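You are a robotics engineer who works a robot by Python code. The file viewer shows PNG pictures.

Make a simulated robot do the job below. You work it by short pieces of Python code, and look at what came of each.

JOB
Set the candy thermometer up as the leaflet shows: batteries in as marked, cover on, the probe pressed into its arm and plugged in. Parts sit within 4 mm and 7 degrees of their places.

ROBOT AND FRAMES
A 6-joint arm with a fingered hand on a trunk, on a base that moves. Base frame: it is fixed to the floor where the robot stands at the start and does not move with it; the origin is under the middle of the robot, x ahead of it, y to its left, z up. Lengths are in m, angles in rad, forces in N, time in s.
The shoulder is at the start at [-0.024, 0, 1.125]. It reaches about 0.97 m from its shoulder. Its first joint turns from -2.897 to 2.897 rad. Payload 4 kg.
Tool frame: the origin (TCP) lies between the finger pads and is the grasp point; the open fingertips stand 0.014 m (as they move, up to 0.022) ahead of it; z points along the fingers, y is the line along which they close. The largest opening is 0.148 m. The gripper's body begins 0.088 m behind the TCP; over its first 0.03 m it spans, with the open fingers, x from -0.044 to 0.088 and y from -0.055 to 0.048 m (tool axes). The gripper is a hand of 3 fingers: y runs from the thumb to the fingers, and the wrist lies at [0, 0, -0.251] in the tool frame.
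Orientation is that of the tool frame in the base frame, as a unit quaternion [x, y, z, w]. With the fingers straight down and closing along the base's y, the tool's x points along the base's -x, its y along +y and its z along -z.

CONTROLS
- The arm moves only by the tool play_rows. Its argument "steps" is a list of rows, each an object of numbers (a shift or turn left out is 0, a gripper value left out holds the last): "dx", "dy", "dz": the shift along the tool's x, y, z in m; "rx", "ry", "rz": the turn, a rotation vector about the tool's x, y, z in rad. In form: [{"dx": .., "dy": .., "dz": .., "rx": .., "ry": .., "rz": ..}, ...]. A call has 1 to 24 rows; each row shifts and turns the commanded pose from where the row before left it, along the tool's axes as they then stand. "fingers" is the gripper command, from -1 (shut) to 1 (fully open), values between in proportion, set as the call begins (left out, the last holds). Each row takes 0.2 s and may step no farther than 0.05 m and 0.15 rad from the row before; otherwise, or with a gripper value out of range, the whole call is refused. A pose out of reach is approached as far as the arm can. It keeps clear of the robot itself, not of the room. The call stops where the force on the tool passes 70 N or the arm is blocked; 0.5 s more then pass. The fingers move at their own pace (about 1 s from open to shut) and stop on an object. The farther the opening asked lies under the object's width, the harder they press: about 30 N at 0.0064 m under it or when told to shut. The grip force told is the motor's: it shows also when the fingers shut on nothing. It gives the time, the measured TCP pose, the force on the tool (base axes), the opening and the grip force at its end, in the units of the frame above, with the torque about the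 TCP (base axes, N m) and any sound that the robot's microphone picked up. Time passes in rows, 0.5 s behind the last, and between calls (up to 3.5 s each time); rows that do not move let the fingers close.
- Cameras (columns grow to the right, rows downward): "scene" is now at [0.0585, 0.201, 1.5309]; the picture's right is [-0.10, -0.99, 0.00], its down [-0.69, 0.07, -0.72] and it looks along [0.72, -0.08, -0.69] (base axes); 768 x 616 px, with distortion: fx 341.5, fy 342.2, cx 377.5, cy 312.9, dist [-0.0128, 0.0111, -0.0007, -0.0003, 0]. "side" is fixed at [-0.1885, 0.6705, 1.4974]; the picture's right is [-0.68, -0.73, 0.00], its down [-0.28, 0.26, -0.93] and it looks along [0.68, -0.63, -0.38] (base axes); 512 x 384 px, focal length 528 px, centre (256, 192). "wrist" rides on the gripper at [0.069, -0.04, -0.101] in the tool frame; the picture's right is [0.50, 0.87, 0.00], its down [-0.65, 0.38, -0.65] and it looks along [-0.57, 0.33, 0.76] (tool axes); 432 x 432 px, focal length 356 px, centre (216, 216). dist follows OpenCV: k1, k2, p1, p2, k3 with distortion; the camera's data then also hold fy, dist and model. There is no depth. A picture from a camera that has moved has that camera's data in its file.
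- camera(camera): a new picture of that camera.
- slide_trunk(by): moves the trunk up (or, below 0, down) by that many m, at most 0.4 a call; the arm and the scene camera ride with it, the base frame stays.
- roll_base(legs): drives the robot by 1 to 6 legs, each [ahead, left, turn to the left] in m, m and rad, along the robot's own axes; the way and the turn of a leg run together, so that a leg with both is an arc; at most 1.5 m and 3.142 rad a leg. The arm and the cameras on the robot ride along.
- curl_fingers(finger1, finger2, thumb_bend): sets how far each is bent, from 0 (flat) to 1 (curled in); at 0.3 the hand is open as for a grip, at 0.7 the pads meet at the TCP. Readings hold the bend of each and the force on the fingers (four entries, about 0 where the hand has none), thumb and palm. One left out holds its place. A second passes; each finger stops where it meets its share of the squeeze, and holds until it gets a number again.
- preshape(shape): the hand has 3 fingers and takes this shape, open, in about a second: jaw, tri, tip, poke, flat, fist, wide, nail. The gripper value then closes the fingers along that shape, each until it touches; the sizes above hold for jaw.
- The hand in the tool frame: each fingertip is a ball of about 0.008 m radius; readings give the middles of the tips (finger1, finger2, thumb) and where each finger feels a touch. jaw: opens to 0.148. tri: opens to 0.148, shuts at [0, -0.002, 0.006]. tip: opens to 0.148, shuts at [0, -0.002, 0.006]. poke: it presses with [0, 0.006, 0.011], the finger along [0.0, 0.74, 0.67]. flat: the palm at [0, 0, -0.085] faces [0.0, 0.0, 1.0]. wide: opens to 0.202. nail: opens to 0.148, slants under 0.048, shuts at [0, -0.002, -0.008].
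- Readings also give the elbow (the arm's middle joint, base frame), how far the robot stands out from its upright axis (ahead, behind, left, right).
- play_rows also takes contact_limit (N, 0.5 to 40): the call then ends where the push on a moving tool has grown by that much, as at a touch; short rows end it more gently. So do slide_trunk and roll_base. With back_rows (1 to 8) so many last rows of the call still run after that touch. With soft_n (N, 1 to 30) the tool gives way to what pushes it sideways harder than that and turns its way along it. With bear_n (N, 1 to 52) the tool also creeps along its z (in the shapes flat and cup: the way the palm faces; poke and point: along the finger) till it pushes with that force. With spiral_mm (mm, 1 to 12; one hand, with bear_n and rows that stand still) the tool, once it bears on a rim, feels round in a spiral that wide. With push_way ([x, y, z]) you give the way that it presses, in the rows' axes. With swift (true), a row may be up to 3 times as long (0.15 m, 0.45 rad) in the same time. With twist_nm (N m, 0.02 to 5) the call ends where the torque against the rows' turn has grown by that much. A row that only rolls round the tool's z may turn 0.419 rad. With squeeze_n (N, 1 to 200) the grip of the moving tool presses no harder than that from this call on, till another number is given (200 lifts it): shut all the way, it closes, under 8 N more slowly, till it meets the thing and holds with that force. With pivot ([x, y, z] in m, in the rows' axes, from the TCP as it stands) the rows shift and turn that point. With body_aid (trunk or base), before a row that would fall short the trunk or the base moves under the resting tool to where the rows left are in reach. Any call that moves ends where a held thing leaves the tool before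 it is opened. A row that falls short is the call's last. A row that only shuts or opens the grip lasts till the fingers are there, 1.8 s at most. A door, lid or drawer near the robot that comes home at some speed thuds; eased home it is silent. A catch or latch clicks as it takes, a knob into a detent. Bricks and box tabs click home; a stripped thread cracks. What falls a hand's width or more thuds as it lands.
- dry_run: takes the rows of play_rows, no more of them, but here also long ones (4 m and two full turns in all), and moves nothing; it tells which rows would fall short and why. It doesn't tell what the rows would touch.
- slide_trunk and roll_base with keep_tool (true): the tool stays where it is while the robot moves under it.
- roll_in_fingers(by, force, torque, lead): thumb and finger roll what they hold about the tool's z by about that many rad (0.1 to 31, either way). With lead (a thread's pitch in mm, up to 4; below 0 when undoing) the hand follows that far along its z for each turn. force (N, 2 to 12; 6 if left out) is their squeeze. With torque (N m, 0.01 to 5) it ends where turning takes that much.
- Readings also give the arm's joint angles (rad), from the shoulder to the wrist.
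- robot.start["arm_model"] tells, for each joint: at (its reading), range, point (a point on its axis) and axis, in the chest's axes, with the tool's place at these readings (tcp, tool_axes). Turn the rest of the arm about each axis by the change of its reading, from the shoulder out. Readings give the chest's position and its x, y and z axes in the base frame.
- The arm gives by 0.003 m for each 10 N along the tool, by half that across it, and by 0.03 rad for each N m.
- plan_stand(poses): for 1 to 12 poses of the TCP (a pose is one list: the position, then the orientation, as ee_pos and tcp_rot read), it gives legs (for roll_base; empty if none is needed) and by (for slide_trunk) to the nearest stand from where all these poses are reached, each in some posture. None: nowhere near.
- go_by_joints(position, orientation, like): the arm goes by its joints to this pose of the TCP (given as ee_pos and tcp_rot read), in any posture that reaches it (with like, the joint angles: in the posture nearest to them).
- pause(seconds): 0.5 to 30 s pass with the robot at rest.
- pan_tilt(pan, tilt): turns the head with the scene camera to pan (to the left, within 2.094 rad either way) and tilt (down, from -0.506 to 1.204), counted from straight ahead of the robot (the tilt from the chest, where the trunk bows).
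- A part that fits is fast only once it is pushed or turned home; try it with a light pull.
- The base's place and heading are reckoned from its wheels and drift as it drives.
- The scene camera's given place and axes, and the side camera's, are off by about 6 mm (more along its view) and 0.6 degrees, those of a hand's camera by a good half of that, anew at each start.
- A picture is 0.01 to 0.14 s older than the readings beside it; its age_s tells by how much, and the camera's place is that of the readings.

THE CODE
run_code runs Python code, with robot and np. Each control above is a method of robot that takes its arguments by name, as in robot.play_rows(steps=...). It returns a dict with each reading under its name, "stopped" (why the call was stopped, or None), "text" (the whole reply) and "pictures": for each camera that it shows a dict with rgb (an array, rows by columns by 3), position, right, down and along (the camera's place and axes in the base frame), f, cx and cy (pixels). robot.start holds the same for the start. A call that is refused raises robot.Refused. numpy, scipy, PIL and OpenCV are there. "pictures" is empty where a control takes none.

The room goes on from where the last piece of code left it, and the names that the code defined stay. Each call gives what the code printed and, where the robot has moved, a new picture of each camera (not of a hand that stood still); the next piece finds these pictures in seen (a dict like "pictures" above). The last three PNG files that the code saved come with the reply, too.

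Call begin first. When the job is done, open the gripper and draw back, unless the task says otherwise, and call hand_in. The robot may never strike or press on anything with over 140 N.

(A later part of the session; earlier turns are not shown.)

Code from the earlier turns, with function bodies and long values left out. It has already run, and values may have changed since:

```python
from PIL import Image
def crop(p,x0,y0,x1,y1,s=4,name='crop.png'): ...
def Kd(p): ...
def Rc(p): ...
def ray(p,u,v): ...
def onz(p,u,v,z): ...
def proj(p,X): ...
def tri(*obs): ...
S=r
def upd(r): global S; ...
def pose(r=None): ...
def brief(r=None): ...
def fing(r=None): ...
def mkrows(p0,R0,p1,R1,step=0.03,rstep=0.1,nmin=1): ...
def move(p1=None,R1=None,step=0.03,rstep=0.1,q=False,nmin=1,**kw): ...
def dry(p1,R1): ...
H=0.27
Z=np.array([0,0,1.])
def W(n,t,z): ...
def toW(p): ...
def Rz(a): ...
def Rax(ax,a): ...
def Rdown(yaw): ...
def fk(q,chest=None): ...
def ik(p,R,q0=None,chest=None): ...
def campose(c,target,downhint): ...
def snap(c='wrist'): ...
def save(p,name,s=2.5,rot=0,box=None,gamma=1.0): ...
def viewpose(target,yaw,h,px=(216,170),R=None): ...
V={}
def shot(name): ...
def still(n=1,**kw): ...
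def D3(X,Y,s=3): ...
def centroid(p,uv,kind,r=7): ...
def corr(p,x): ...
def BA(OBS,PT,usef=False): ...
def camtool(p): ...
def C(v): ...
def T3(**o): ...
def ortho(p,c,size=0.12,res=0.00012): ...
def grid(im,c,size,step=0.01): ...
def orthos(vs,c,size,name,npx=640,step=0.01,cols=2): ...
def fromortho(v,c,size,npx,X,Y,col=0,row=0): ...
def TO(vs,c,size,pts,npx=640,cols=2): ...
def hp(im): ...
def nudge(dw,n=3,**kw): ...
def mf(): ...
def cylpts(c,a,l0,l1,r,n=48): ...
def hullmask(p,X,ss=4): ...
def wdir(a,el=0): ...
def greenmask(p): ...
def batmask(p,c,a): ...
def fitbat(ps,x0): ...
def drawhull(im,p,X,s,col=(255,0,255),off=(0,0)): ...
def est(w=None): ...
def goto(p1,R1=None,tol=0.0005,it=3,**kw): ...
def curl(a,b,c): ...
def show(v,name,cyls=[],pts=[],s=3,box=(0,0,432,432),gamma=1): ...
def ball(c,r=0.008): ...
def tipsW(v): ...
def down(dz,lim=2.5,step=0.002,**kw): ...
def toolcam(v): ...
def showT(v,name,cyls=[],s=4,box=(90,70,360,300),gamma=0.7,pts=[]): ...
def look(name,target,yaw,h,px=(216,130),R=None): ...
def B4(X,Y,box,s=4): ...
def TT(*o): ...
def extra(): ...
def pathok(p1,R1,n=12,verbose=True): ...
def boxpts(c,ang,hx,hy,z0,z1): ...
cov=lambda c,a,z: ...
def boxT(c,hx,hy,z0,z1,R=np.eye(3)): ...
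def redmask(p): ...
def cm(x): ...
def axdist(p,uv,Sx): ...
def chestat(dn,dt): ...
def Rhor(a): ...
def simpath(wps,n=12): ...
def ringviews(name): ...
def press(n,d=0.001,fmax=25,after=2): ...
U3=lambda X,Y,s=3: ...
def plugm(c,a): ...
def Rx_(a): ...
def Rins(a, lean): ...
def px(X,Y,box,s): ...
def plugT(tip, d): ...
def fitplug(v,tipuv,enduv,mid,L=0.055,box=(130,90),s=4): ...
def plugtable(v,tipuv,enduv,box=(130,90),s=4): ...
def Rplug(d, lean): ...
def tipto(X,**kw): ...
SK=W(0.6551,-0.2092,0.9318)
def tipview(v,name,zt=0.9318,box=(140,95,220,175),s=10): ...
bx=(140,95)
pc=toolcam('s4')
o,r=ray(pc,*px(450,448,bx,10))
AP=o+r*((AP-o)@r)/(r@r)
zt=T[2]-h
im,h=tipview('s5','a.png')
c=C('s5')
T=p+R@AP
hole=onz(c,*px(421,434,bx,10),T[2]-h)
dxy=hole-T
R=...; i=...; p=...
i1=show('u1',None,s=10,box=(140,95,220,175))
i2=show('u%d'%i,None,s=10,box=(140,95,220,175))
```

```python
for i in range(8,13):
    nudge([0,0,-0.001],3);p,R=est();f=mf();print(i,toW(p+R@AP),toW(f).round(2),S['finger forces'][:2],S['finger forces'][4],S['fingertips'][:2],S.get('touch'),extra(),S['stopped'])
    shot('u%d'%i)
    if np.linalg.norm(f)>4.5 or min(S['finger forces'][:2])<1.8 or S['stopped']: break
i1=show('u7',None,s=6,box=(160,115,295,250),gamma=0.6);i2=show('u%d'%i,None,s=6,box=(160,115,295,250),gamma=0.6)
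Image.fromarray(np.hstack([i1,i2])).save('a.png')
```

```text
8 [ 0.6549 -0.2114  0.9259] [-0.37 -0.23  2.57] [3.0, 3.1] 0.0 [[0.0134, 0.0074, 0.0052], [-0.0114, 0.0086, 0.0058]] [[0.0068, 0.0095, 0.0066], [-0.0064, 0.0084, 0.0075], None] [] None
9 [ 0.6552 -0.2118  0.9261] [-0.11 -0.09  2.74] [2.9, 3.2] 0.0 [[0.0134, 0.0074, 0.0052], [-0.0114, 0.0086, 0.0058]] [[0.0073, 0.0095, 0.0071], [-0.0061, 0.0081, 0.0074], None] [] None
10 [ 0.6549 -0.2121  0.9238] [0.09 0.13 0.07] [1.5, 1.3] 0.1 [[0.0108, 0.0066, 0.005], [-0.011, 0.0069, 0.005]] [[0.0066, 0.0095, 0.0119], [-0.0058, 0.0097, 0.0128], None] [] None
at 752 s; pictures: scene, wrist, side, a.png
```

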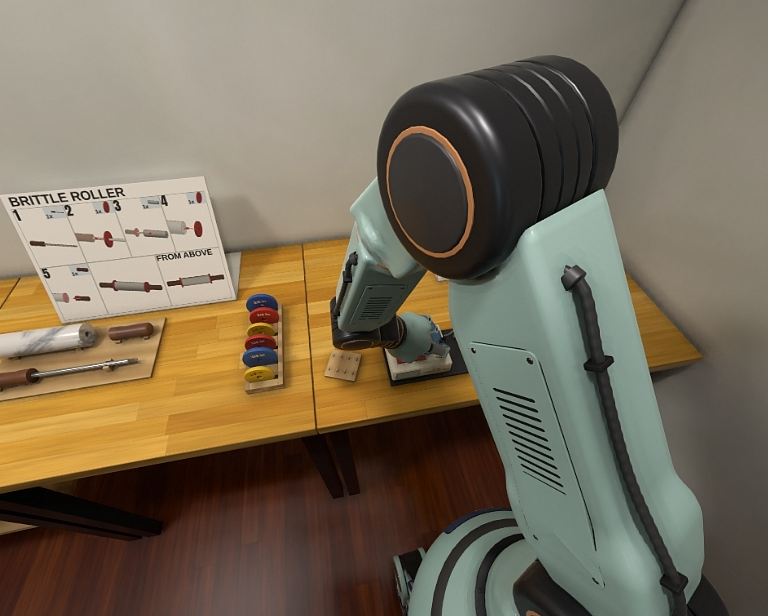

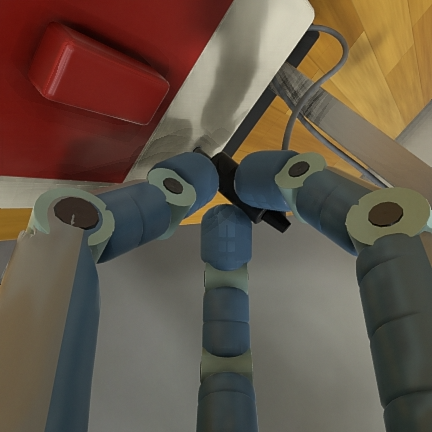

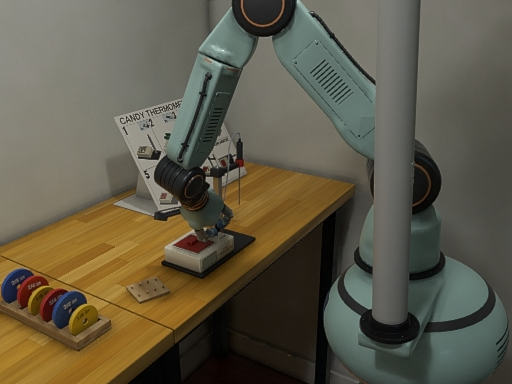

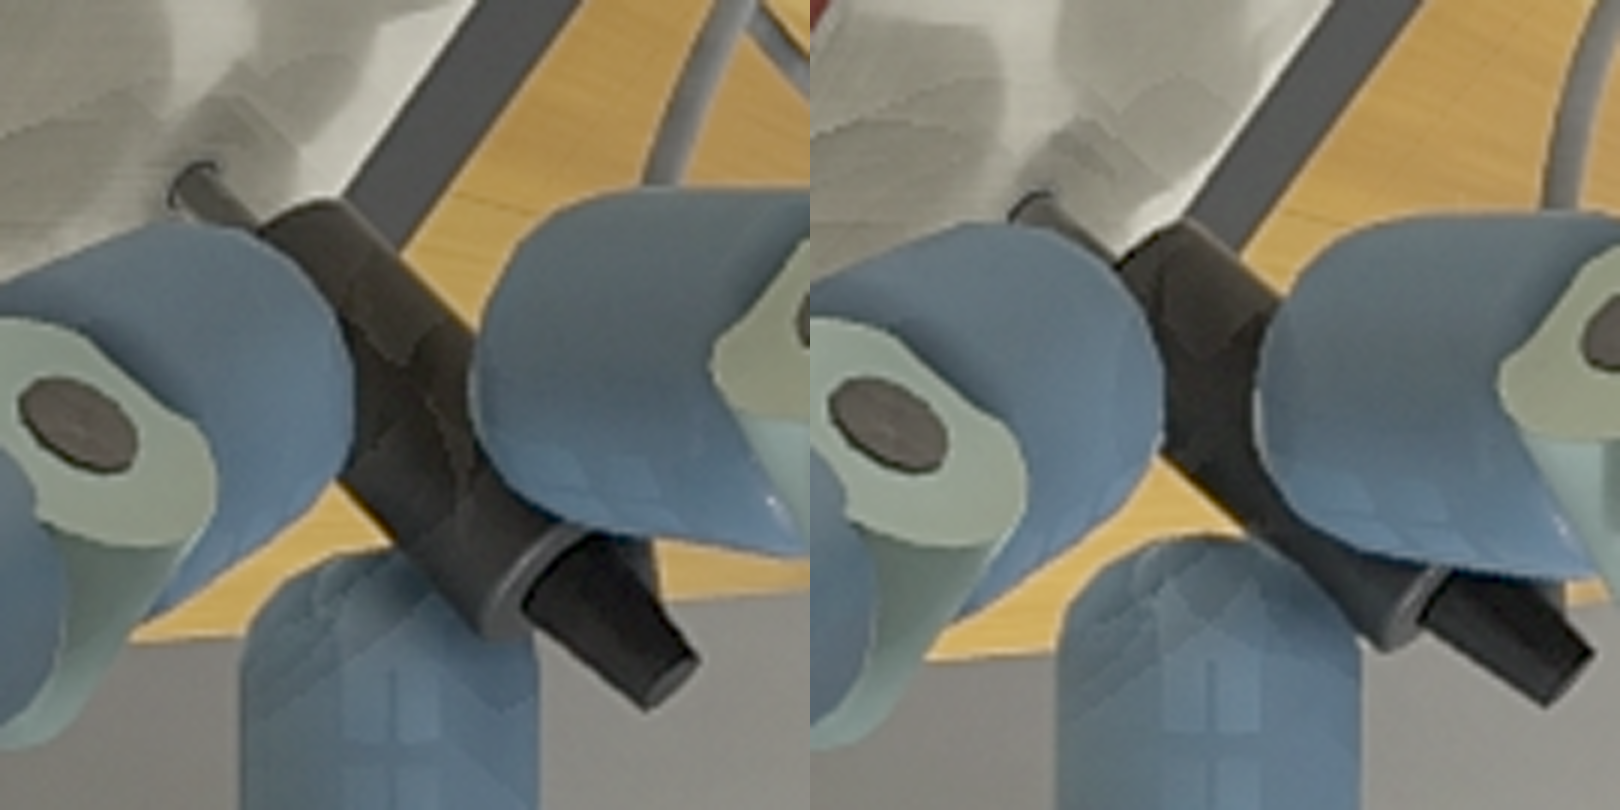

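```python
def leanfit(v,holeuv,enduv,box,s,L=0.052):
    c=C(v);Hh=onz(c,*px(*holeuv,box,s),0.9318);o,r=ray(c,*px(*enduv,box,s));r=r/np.linalg.norm(r)
    b=(o-Hh)@r;disc=b*b-((o-Hh)@(o-Hh)-L*L);E=o+r*(-b-np.sqrt(max(disc,0)));d=(Hh-E)/L
    p,R=camtool(V[v]);print(v,'hole',toW(Hh),'up dir',toW(-d).round(3),'tilt',np.degrees(np.arccos(-d[2])).round(1),'in tool',(R.T@(Hh-p)*1000).round(1),(R.T@d).round(3));return R.T@(Hh-p),R.T@d
leanfit('u7',(196,186),(672,682),(160,115),6)
Hh,dW=leanfit('u10',(1034-810,214),(1570-810,680),(160,115),6)
still(3);fing();print(S.get('touch'),mf())
for i in range(2):
    nudge([0,0,0.001],3);print(toW(est()[0]),toW(mf()).round(2),S['finger forces'][:2],S.get('touch'))
shot('v1')
i1=show('u10',None,s=6,box=(160,115,295,250),gamma=0.6);i2=show('v1',None,s=6,box=(160,115,295,250),gamma=0.6)
Image.fromarray(np.hstack([i1,i2])).save('a.png')
```

```text
u7 hole [ 0.6544 -0.2137  0.9318] up dir [-0.018  0.018  1.   ] tilt 1.4 in tool [ -3.1 -13.9  34.4] [-0.07 -0.67  0.74]
u10 hole [ 0.6547 -0.2131  0.9318] up dir [ 0.05  -0.026  0.998] tilt 3.2 in tool [ -2.3 -11.9  30.9] [-0.128 -0.704  0.698]
bend [0.68, 0.68, 0.68] ff [1.4, 1.3, 0.1, 0.0, 0.0, 0.1] tips [[0.0108, 0.0066, 0.005], [-0.011, 0.0069, 0.005], [0.0003, -0.0122, 0.0061]]
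[[0.0068, 0.0096, 0.0116], [-0.0061, 0.0102, 0.0134], None] [-0.03  0.76  0.16]
[ 0.6528 -0.2006  0.9637] [-0.14 -0.08 -0.54] [1.3, 1.3] [[0.0065, 0.0099, 0.013], [-0.0061, 0.0102, 0.0129], None]
[ 0.6531 -0.2007  0.9638] [ 0.04  0.25 -0.56] [1.3, 1.1] [[0.0073, 0.0107, 0.0127], [-0.0066, 0.0106, 0.014], None]
at 755 s; pictures: scene, wrist, side, a.png
```

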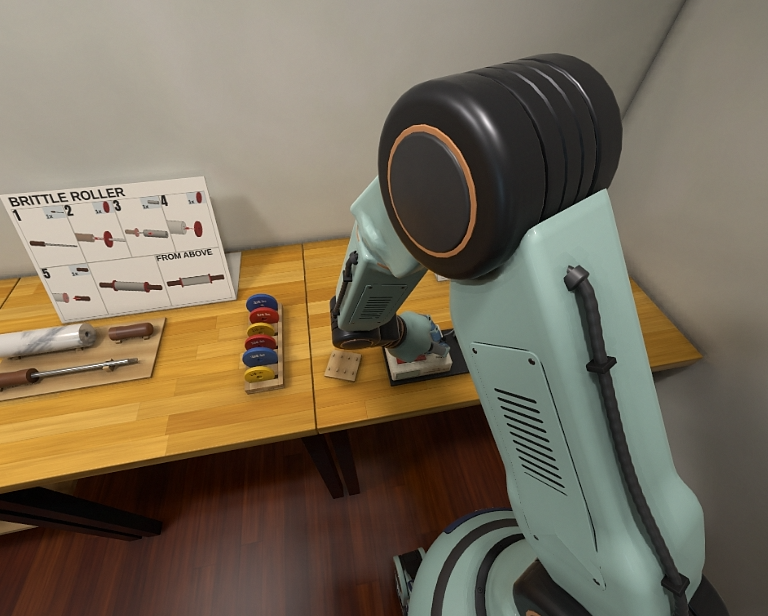

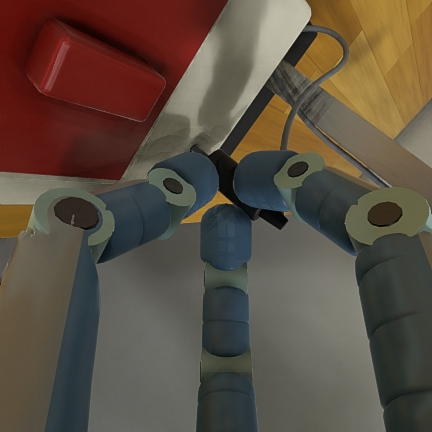

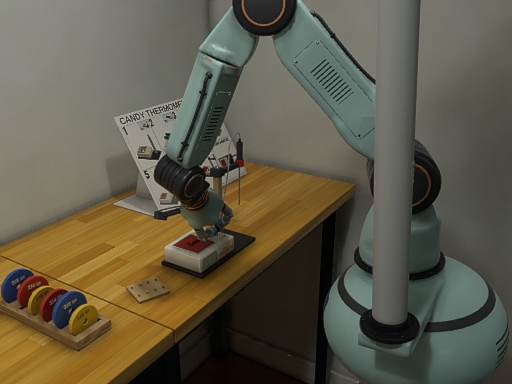

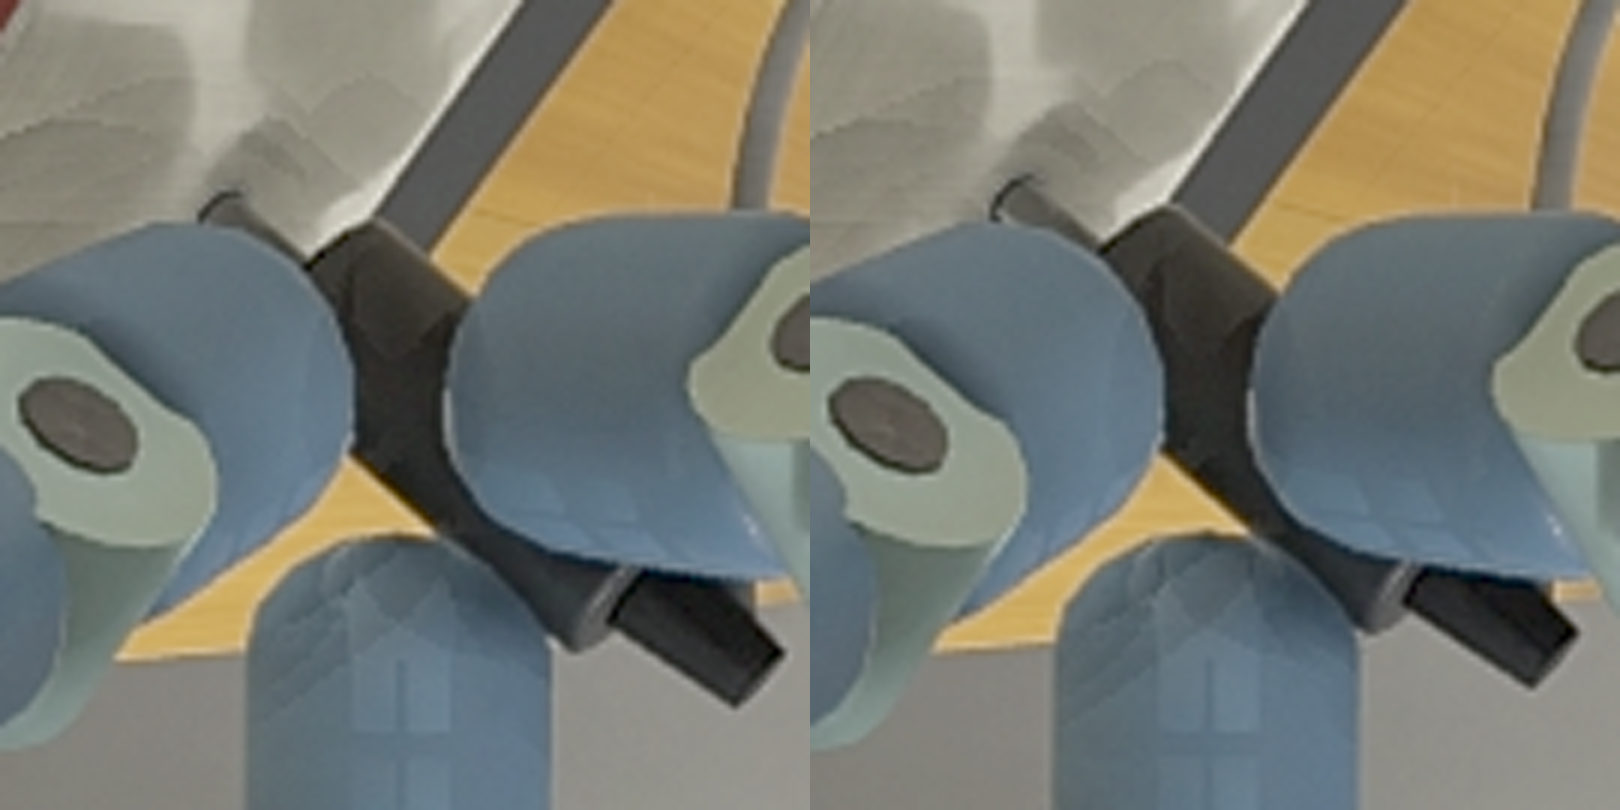

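```python
nudge([0,0,-0.001],3);print(toW(mf()).round(2),S['finger forces'][:2])
upd(robot.curl_fingers(finger1=0.665,finger2=0.665));still(2);fing();shot('v2')
upd(robot.curl_fingers(finger1=0.64,finger2=0.64));still(4);fing();print(S.get('touch'),mf(),S['stopped']);shot('v3')
i1=show('v2',None,s=6,box=(160,115,295,250),gamma=0.6);i2=show('v3',None,s=6,box=(160,115,295,250),gamma=0.6)
Image.fromarray(np.hstack([i1,i2])).save('a.png')
```

```text
[-0.05  0.57  0.3 ] [1.2, 1.2]
bend [0.67, 0.67, 0.68] ff [0.0, 0.0, 0.0, 0.0, 0.0, 0.0] tips [[0.0134, 0.0072, 0.005], [-0.0129, 0.0075, 0.0053], [0.0003, -0.0122, 0.0061]]
bend [0.64, 0.64, 0.68] ff [0.0, 0.1, 0.1, 0.0, 0.1, 0.1] tips [[0.0157, 0.0089, 0.0061], [-0.0172, 0.0102, 0.0064], [0.0003, -0.0122, 0.0061]]
None [ 0.11 -0.32 -0.3 ] None
at 759 s; pictures: scene, wrist, side, a.png
```

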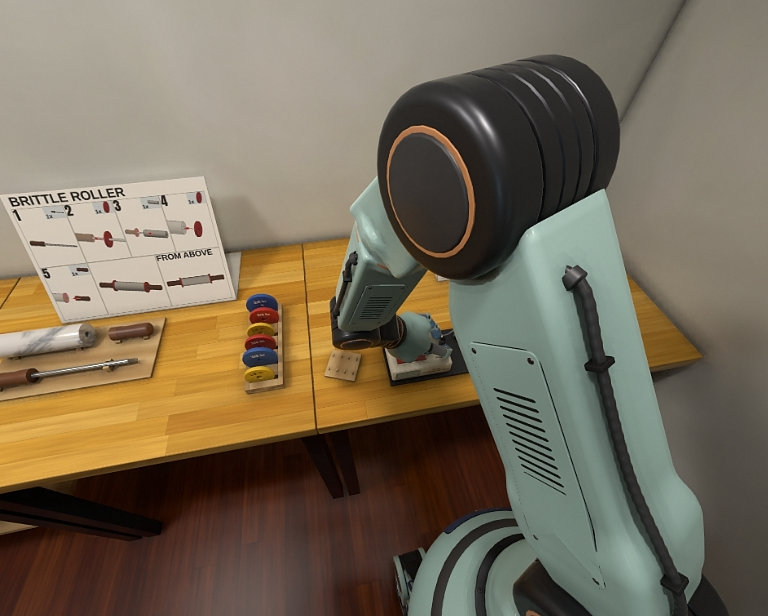

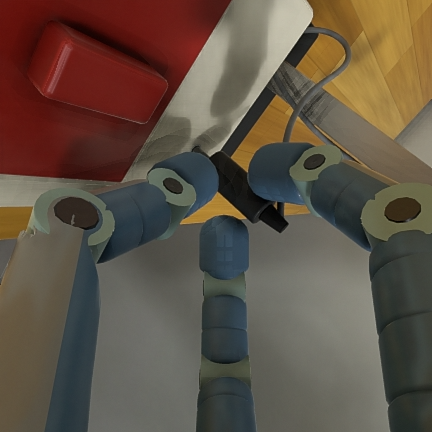

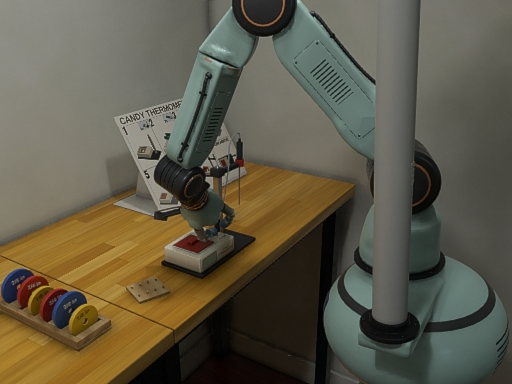

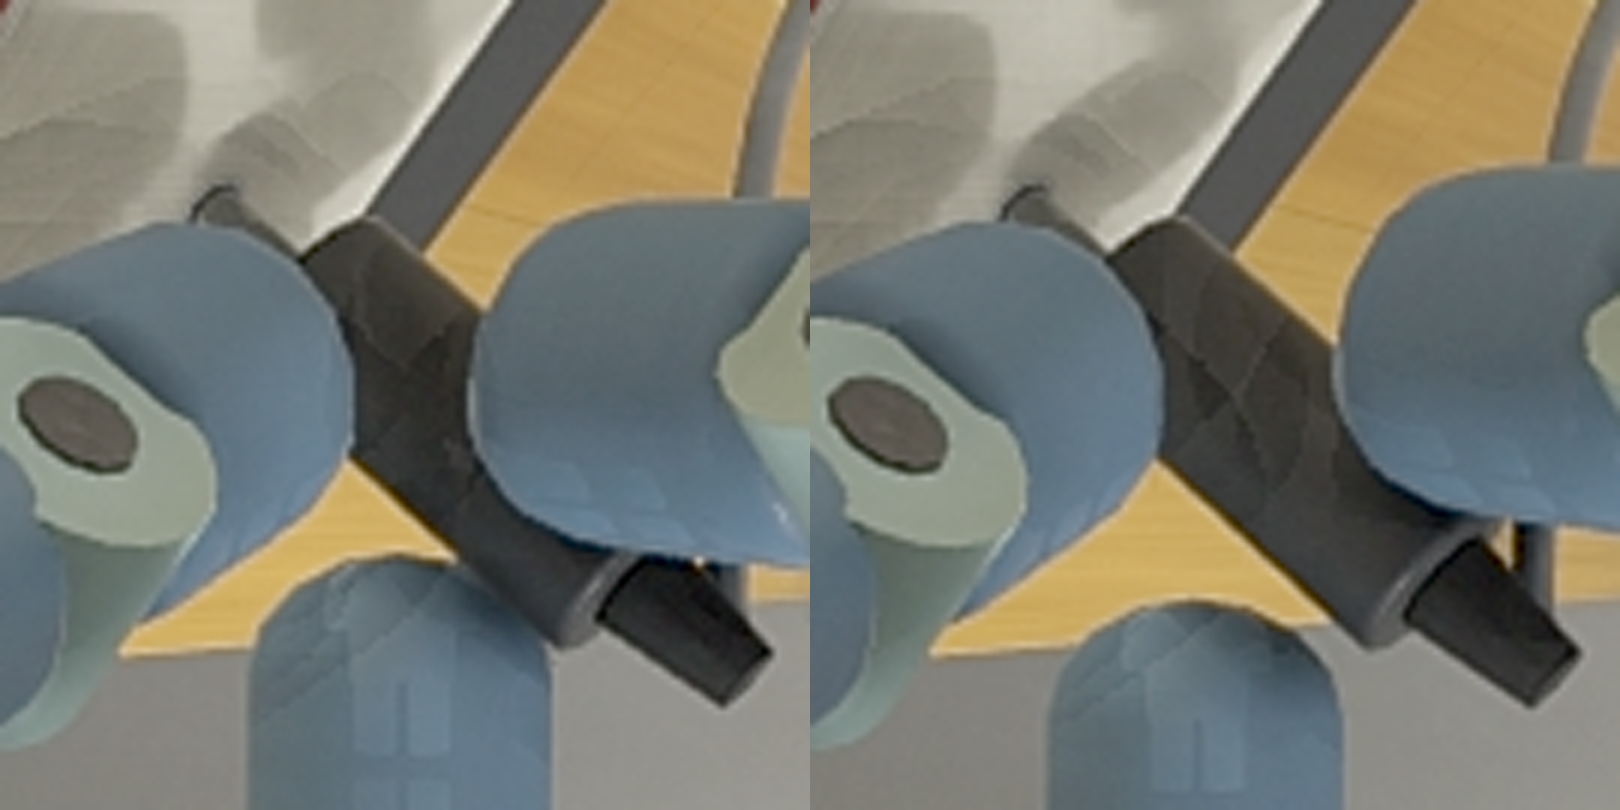

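```python
p,R=pose()
move(p-R[:,2]*0.02,R,q=True,step=0.005);print(S['stopped']);shot('w0')
still(1,squeeze_n=10)
curl(0.55,0.55,0.55);still(3);shot('w1')
p,R=pose()
Rv=Rplug(np.array([0,-np.sin(0.26),np.cos(0.26)]),np.radians(110))
pv=W(0.655,-0.213,1.015)+0.01*wdir(np.radians(110))
simpath([(p+[0,0,0.03],R),(pv,Rv)])
move(p+[0,0,0.03],R,q=True,step=0.01)
move(pv,Rv,q=True,step=0.01,rstep=0.06,contact_limit=6);print(S['stopped']);still(3);shot('w2')
i1=show('w1',None,s=4,box=(110,70,310,270),gamma=0.6);i2=show('w2',None,s=4,box=(110,70,310,270),gamma=0.6)
Image.fromarray(np.hstack([i1,i2])).save('a.png')
```

```text
None
bend [0.57, 0.56, 0.58] ff [0.0, 0.0, 0.0, 0.0, 0.0, 0.0] tips [[0.0296, 0.016, 0.006], [-0.0301, 0.017, 0.0062], [-0.0004, -0.0293, 0.0058]]
w 0.0396 g 0.0 [0.1, -0.8, 0.4] None
worst 0.0 maxdq 0.01 min|q6| 0.94 q [-0.46  0.44  0.    2.15 -1.01  0.97  2.69] elbow [ 0.43 -0.11  1.48] wrist [ 0.6  -0.02  1.19]
worst 0.0 maxdq 0.11 min|q6| 0.64 q [-0.15  0.26  0.    2.16 -0.45  0.64  1.73] elbow [ 0.39 -0.18  1.51] wrist [ 0.63 -0.14  1.26]
None
at 766 s; pictures: scene, wrist, side, a.png
```

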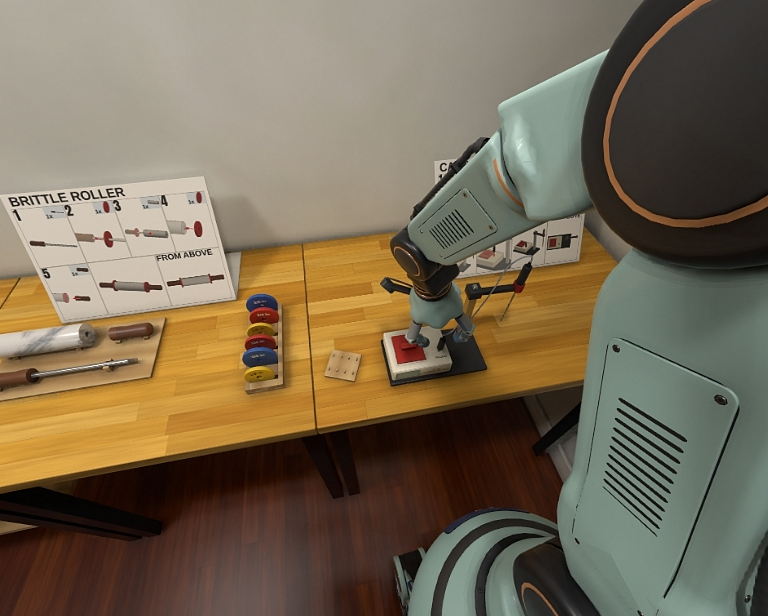

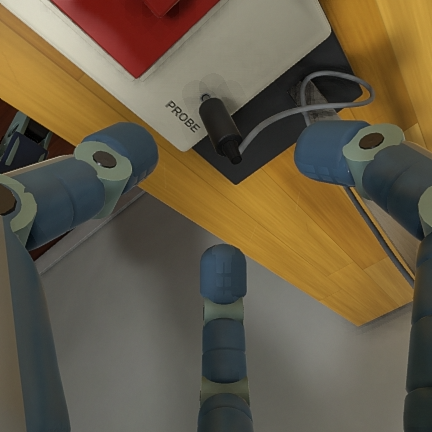

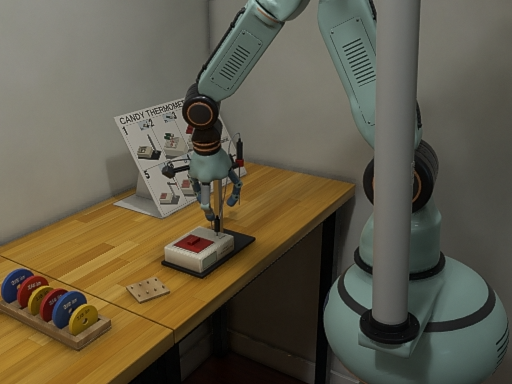

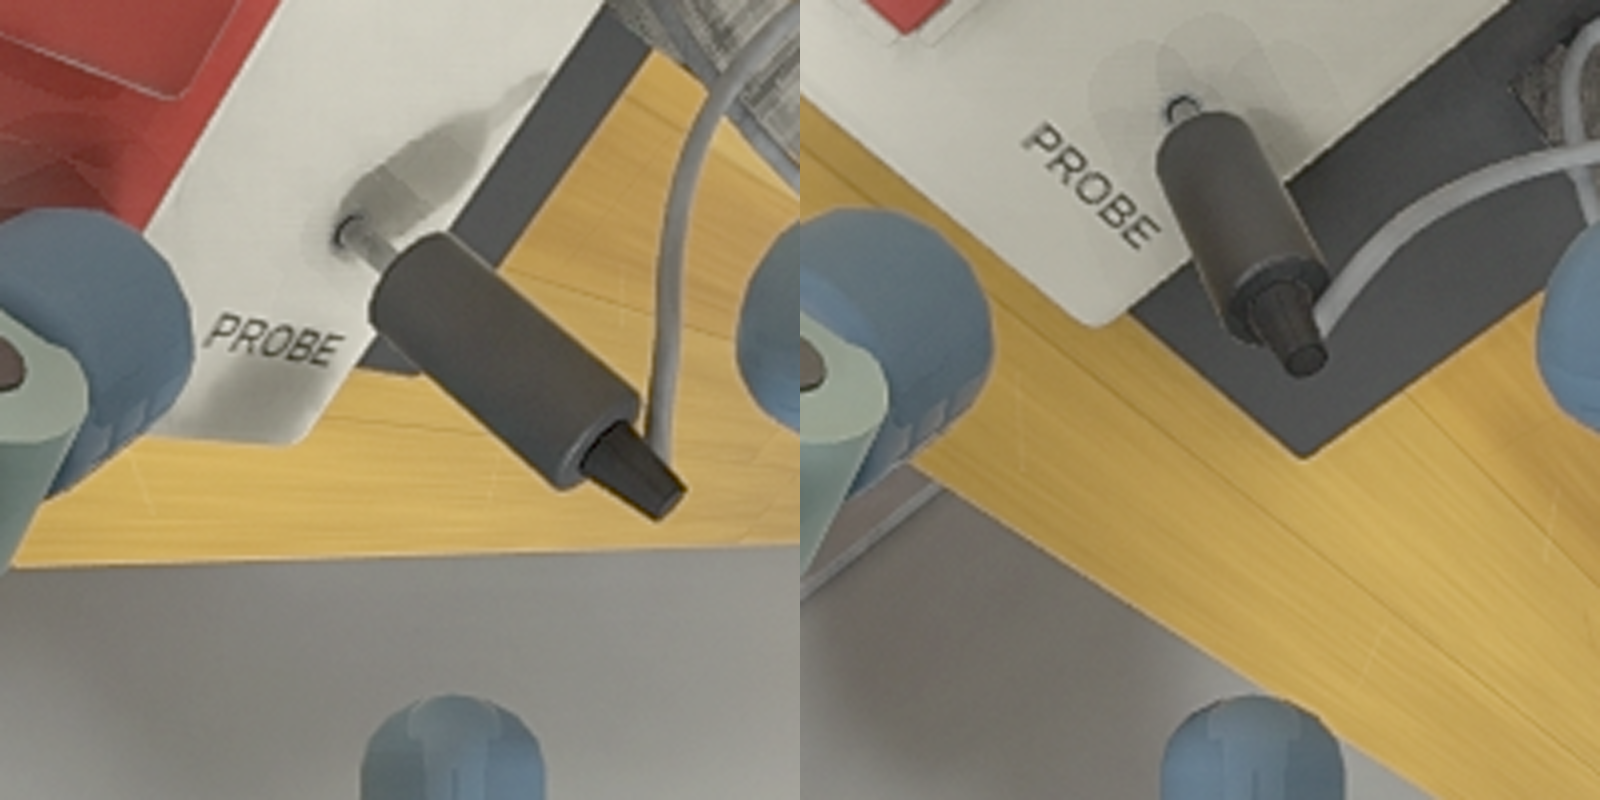

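```python
bw=(110,70)
Hs,e=TT(('w1',px(350,232,bw,4)),('w2',px(1184-800,111,bw,4)));print('hole',Hs,e)
Es,e=TT(('w1',px(671,503,bw,4)),('w2',px(1304-800,360,bw,4)));print('end',Es,e)
dd=Es-Hs;print(dd*1000,np.linalg.norm(dd),np.degrees(np.arccos(dd[2]/np.linalg.norm(dd))))
Rg=Rdown(H+np.radians(-150))
HO=W(0.6547,-0.2128,0.9318)
simpath([(HO+[0,0,0.075],Rg),(HO+[0,0,0.038],Rg),(HO+[0,0,0.026],Rg)])
curl(0.6,0.6,0.6)
move(HO+[0,0,0.075],Rg,q=True,step=0.005,rstep=0.05,contact_limit=5);print(S['stopped']);still(3);shot('w3')
show('w3','a.png',s=4,box=(110,70,310,270),gamma=0.6,pts=[HO,W(*Es)])
sc=snap('scene');crop(sc,380,230,540,400,s=5,name='b.png')
```

```text
hole [ 0.6546 -0.2138  0.9288] [0.0, 0.0]
end [ 0.6556 -0.2185  0.9806] [0.0004, 0.0004]
[ 1.0144 -4.7426 51.848 ] 0.052074327038314404 5.343875980197695
worst 0.0 maxdq 0.06 min|q6| 0.63 q [0.03 0.3  0.   2.09 0.   0.68 1.01] elbow [ 0.41 -0.2   1.5 ] wrist [ 0.65 -0.21  1.26]
worst 0.0 maxdq 0.01 min|q6| 0.58 q [0.03 0.38 0.   2.11 0.   0.58 1.01] elbow [ 0.43 -0.2   1.49] wrist [ 0.65 -0.21  1.22]
worst 0.0 maxdq 0.0 min|q6| 0.55 q [0.03 0.4  0.   2.12 0.   0.55 1.01] elbow [ 0.44 -0.21  1.48] wrist [ 0.65 -0.21  1.21]
bend [0.59, 0.6, 0.61] ff [0.0, 0.0, 0.0, 0.0, 0.2, 0.1] tips [[0.024, 0.0145, 0.0063], [-0.0237, 0.0127, 0.0056], [-0.0002, -0.0256, 0.0059]]
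w 0.0314 g 0.1 [1.0, 0.0, 0.8] None
None
at 770 s; pictures: scene, wrist, side, a.png, b.png
```

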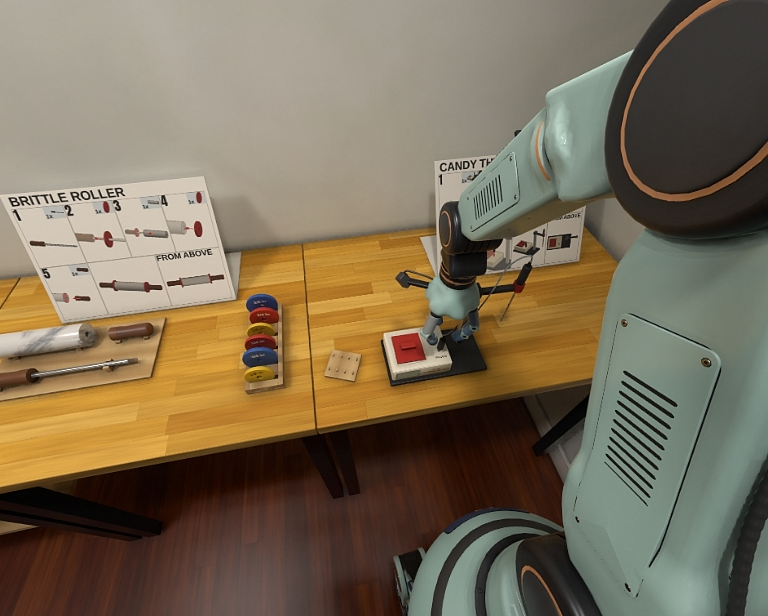

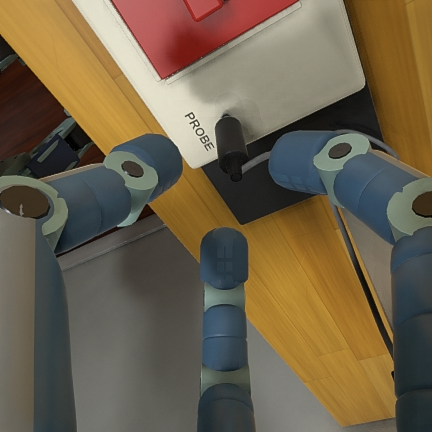

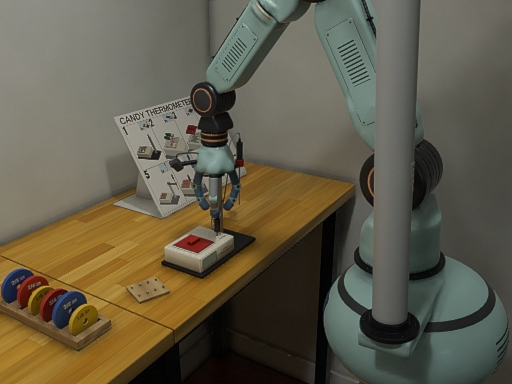

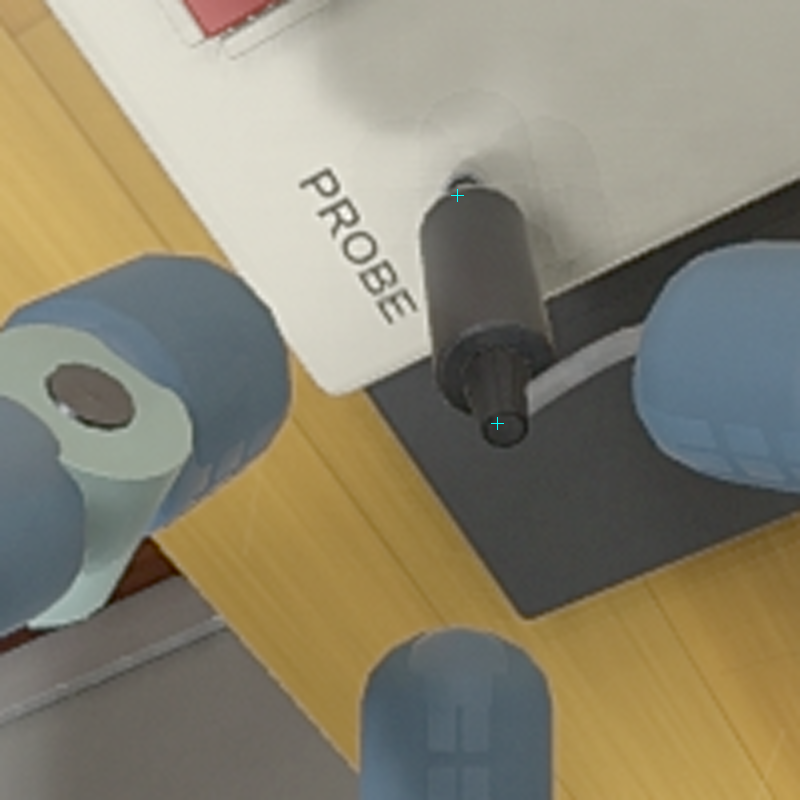

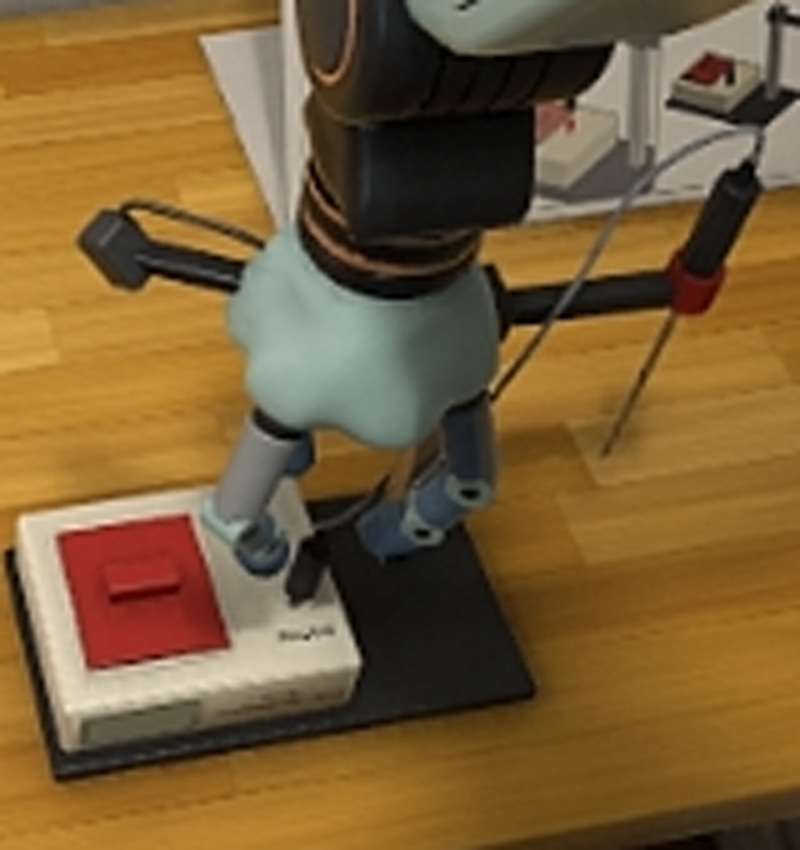

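```python
h3=onz(C('w3'),*px(464,187,bw,4),0.9318);print(toW(h3))
HO=W(0.6553,-0.2128,0.9318)
goto(HO+[0,0,0.07],Rg)
st=down(0.032,lim=3,step=0.003)
goto(HO+[0,0,0.038],Rg,contact_limit=4);shot('w4');print(mf(),S['moment'])
up=(W(*Es)-W(*Hs));up/=np.linalg.norm(up)
show('w4','a.png',s=5,box=(140,110,300,270),gamma=0.6,cyls=plugm(HO+up*0.026,-up))
sd=snap('side');crop(sd,170,130,270,260,s=7,name='b.png')
```

```text
[ 0.6561 -0.2123  0.9318]
at [ 0.6547 -0.2135  1.0005] err mm [0.6 0.7 1.3] rot 0.0086 F [0.4, -0.5, 0.8]
down -> [ 0.6552 -0.2141  0.969 ] F [ 0.12 -0.02 -0.1 ] M [0.03, 0.03, -0.02] stop None []
at [ 0.6547 -0.2138  0.969 ] err mm [0.6 1.  0.8] rot 0.0032 F [0.5, 0.5, 0.1]
[0.5 0.5 0.1] [0.03, -0.01, 0.01]
at 777 s; pictures: scene, wrist, side, a.png, b.png
```

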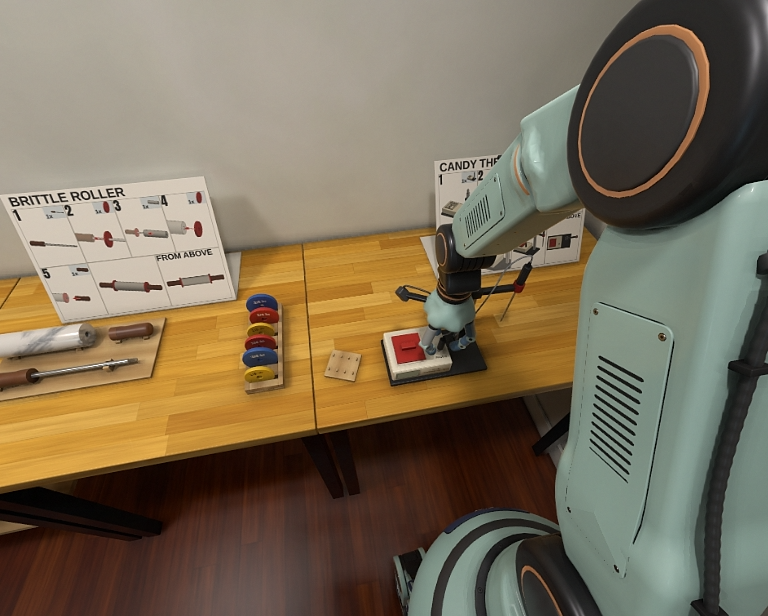

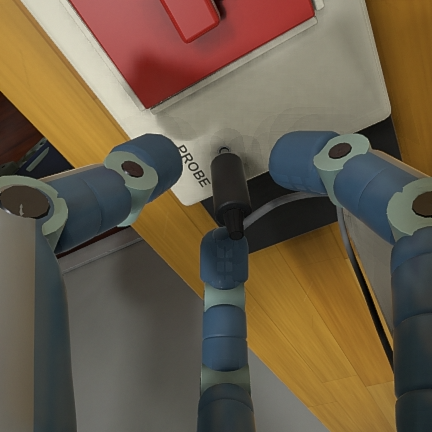

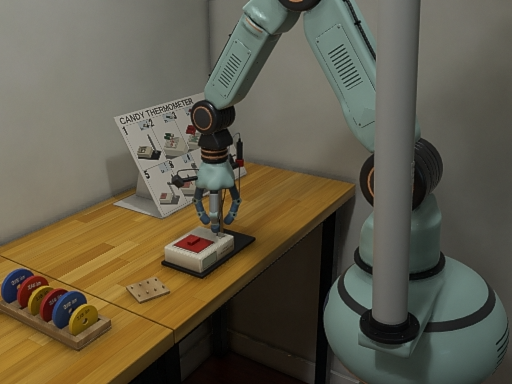

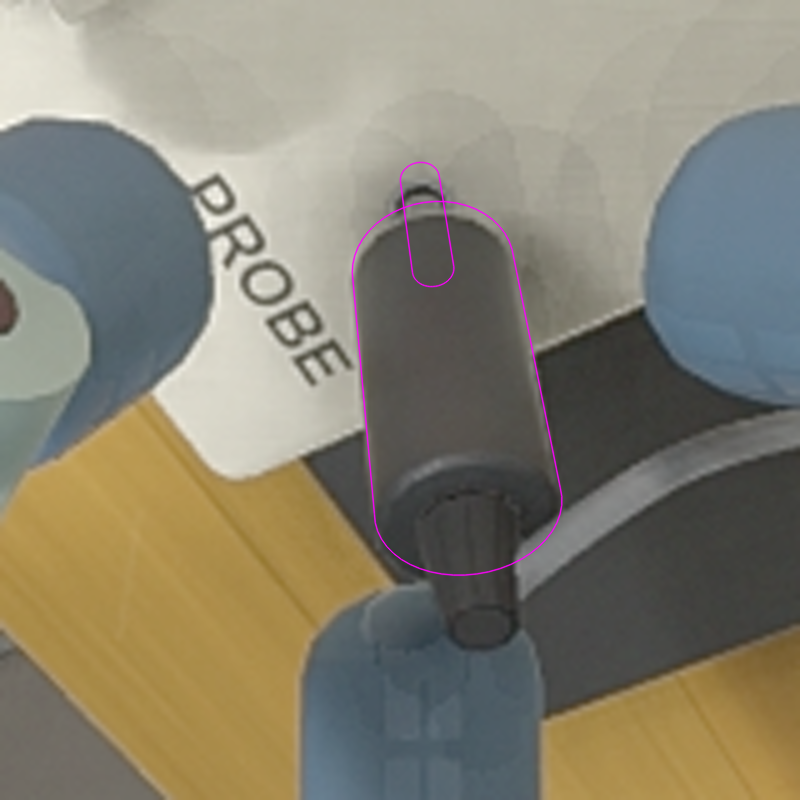

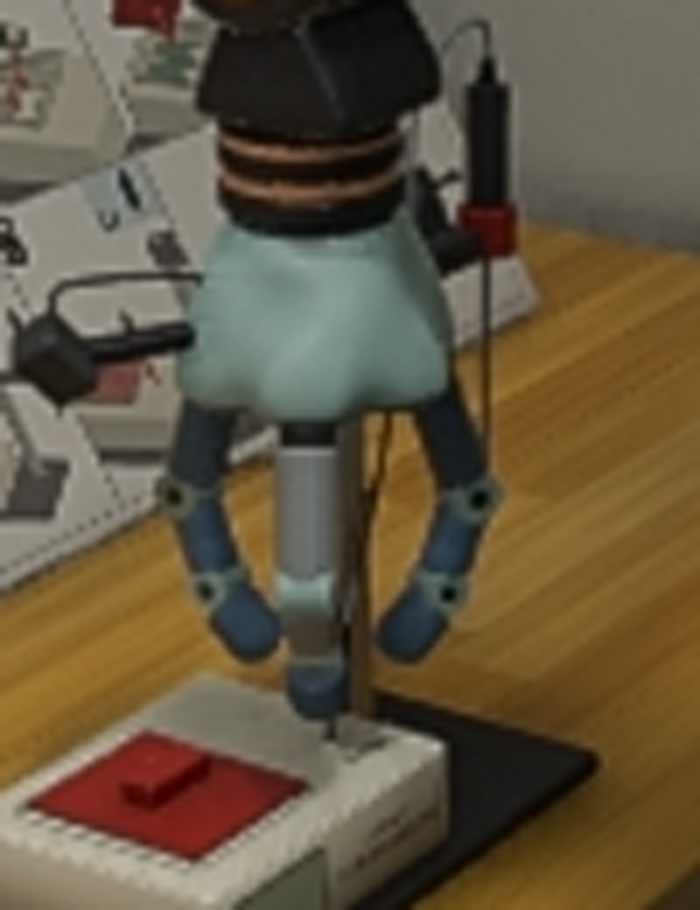

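```python
still(1,squeeze_n=20)
for b in (0.65,0.665,0.68,0.695):
    upd(robot.curl_fingers(finger1=b,finger2=b,thumb_bend=b));still(4);fing();print('  F',toW(mf()).round(2),S.get('touch'),S['stopped'])
    if np.linalg.norm(mf())>3: break
shot('w5');show('w5','a.png',s=5,box=(140,110,300,270),gamma=0.6,cyls=plugm(HO+Z*0.026,-Z))
```

```text
bend [0.65, 0.65, 0.65] ff [0.0, 0.1, 0.1, 0.1, 0.0, 0.0] tips [[0.0156, 0.0086, 0.0054], [-0.0151, 0.009, 0.0056], [-0.0002, -0.0173, 0.0064]]
  F [ 0.22 -0.13  0.36] None None
bend [0.66, 0.66, 0.66] ff [0.3, 0.2, 0.1, 0.0, 0.0, 0.0] tips [[0.0131, 0.0074, 0.0057], [-0.0133, 0.0081, 0.0058], [0.0, -0.0144, 0.0061]]
  F [-0.31 -0.16  0.  ] None None
bend [0.67, 0.67, 0.67] ff [5.9, 7.1, 0.0, 0.0, 3.7, 0.1] tips [[0.0114, 0.0059, 0.0059], [-0.0118, 0.0058, 0.0076], [-0.0004, -0.012, 0.005]]
  F [-0.19 -0.66  0.06] [[0.0066, 0.0037, 0.0064], [-0.0064, 0.0044, 0.0066], [0.0001, -0.005, 0.0054]] None
bend [0.66, 0.66, 0.69] ff [8.6, 8.0, 0.0, 0.0, 7.1, 0.0] tips [[0.0116, 0.0079, 0.0083], [-0.0108, 0.0076, 0.0074], [0.0001, -0.01, 0.0061]]
  F [1.2  0.01 0.45] [[0.006, 0.0041, 0.0084], [-0.0063, 0.0042, 0.0075], [0.0004, -0.0045, 0.0073]] None
at 785 s; pictures: scene, wrist, side, a.png
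```

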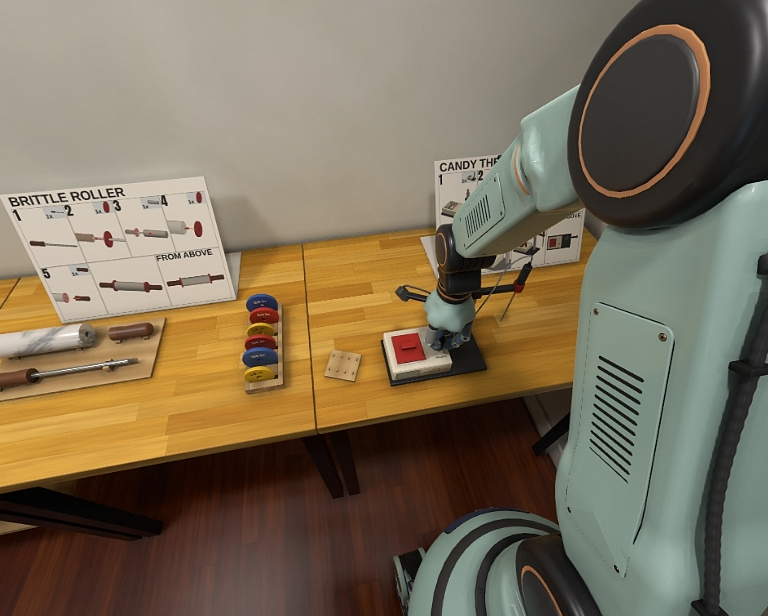

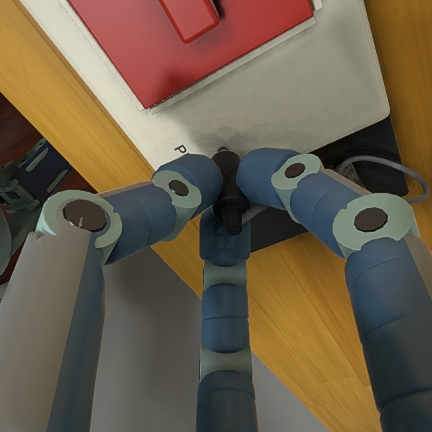

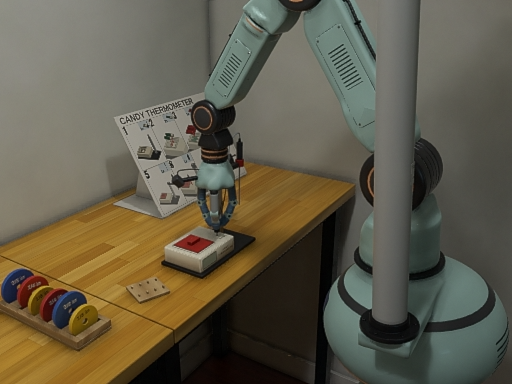

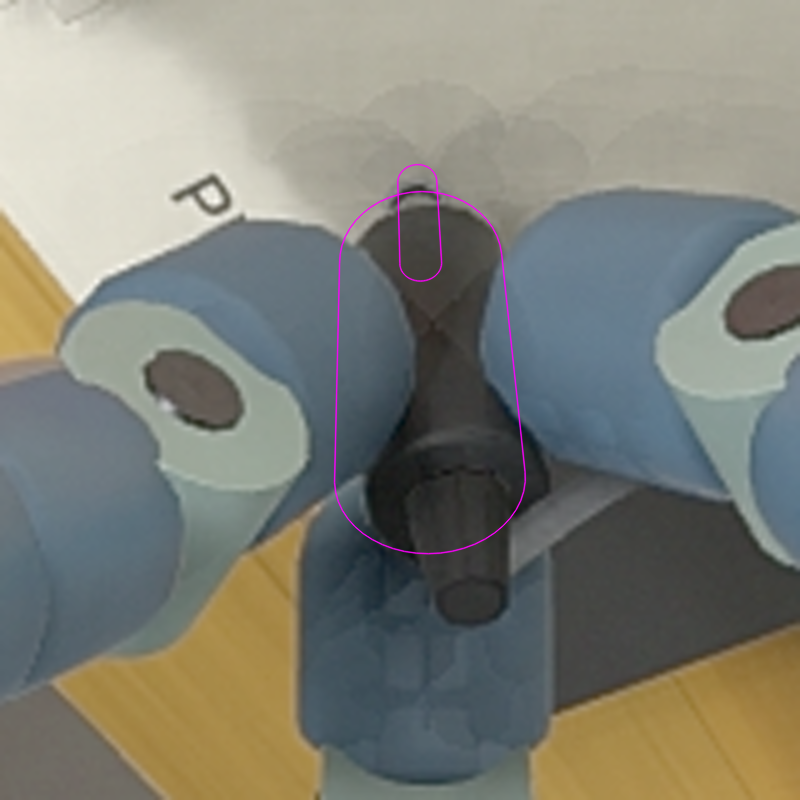

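```python
nudge(W(-0.0013,0.0008,0),4);print(toW(est()[0]),toW(mf()).round(2));shot('w6')
heard=None
for i in range(16):
    nudge([0,0,-0.001],2);ex=extra();f=mf();print(i,toW(est()[0]),toW(f).round(1),S['moment'],[S['finger forces'][k] for k in (0,1,4)],ex,S['stopped'])
    if ex and heard is None: heard=i
    if f[2]>12 or np.linalg.norm(f[:2])>5 or S['stopped'] or (heard is not None and i>=heard+2): break
shot('w7')
i1=show('w6',None,s=5,box=(140,110,300,270),gamma=0.6,cyls=plugm(HO+Z*0.026,-Z));i2=show('w7',None,s=5,box=(140,110,300,270),gamma=0.6,cyls=plugm(HO+Z*0.015,-Z))
Image.fromarray(np.hstack([i1,i2])).save('a.png')
```

```text
[ 0.6539 -0.2128  0.9696] [ 1.14 -0.5   0.56]
0 [ 0.653  -0.2121  0.9696] [ 1.1 -0.5  2.4] [-0.01, -0.05, 0.02] [9.3, 9.0, 7.0] [] None
1 [ 0.6548 -0.2124  0.9679] [0.5 0.4 3. ] [0.03, -0.01, 0.01] [8.9, 8.9, 7.2] [] None
2 [ 0.6544 -0.2126  0.9666] [0.3 0.3 2.8] [0.04, -0.02, 0.0] [8.9, 8.9, 7.2] [] None
3 [ 0.6543 -0.2127  0.9661] [0.6 0.3 3.6] [0.04, -0.01, -0.02] [8.9, 9.1, 7.3] [] None
4 [ 0.6543 -0.2127  0.9661] [ 0.1 -0.   3.7] [-0.01, -0.02, 0.02] [8.9, 9.0, 7.3] [] None
5 [ 0.6558 -0.2129  0.9639] [ 0.8 -0.6  4.3] [-0.01, -0.02, 0.01] [7.6, 7.9, 6.1] [] None
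6 [ 0.6548 -0.2125  0.964 ] [ 1.2 -0.4  5.1] [0.0, -0.06, 0.02] [9.2, 8.4, 6.3] [] None
7 [ 0.6544 -0.2125  0.9636] [0.6 0.2 5.8] [-0.01, -0.05, -0.01] [9.7, 8.6, 6.6] [] None
8 [ 0.6548 -0.2125  0.9634] [0.2 0.3 7. ] [0.0, -0.04, 0.03] [9.8, 8.9, 7.0] [] None
9 [ 0.6542 -0.2124  0.9627] [0.4 0.1 9.3] [-0.01, -0.08, -0.02] [9.9, 9.2, 7.4] [] None
10 [ 0.6541 -0.2119  0.9618] [-0.  -0.2  9.7] [0.01, -0.03, 0.01] [9.9, 9.6, 7.5] [] None
11 [ 0.6541 -0.2119  0.9617] [-0.1 -0.5 10.6] [0.0, -0.04, -0.03] [10.0, 9.6, 7.7] [] None
12 [ 0.6541 -0.2115  0.9589] [-0.1 -0.2  8. ] [-0.04, -0.04, -0.01] [9.5, 9.5, 7.5] ['heard: snap'] None
13 [ 0.6536 -0.212   0.9574] [ 0.5 -0.1  8. ] [0.02, -0.03, 0.01] [10.1, 9.2, 7.0] [] None
14 [ 0.6529 -0.2117  0.9573] [ 0.5 -0.4  9.9] [-0.03, -0.05, 0.03] [10.0, 9.6, 7.3] [] None
at 798 s; pictures: scene, wrist, side, a.png
```

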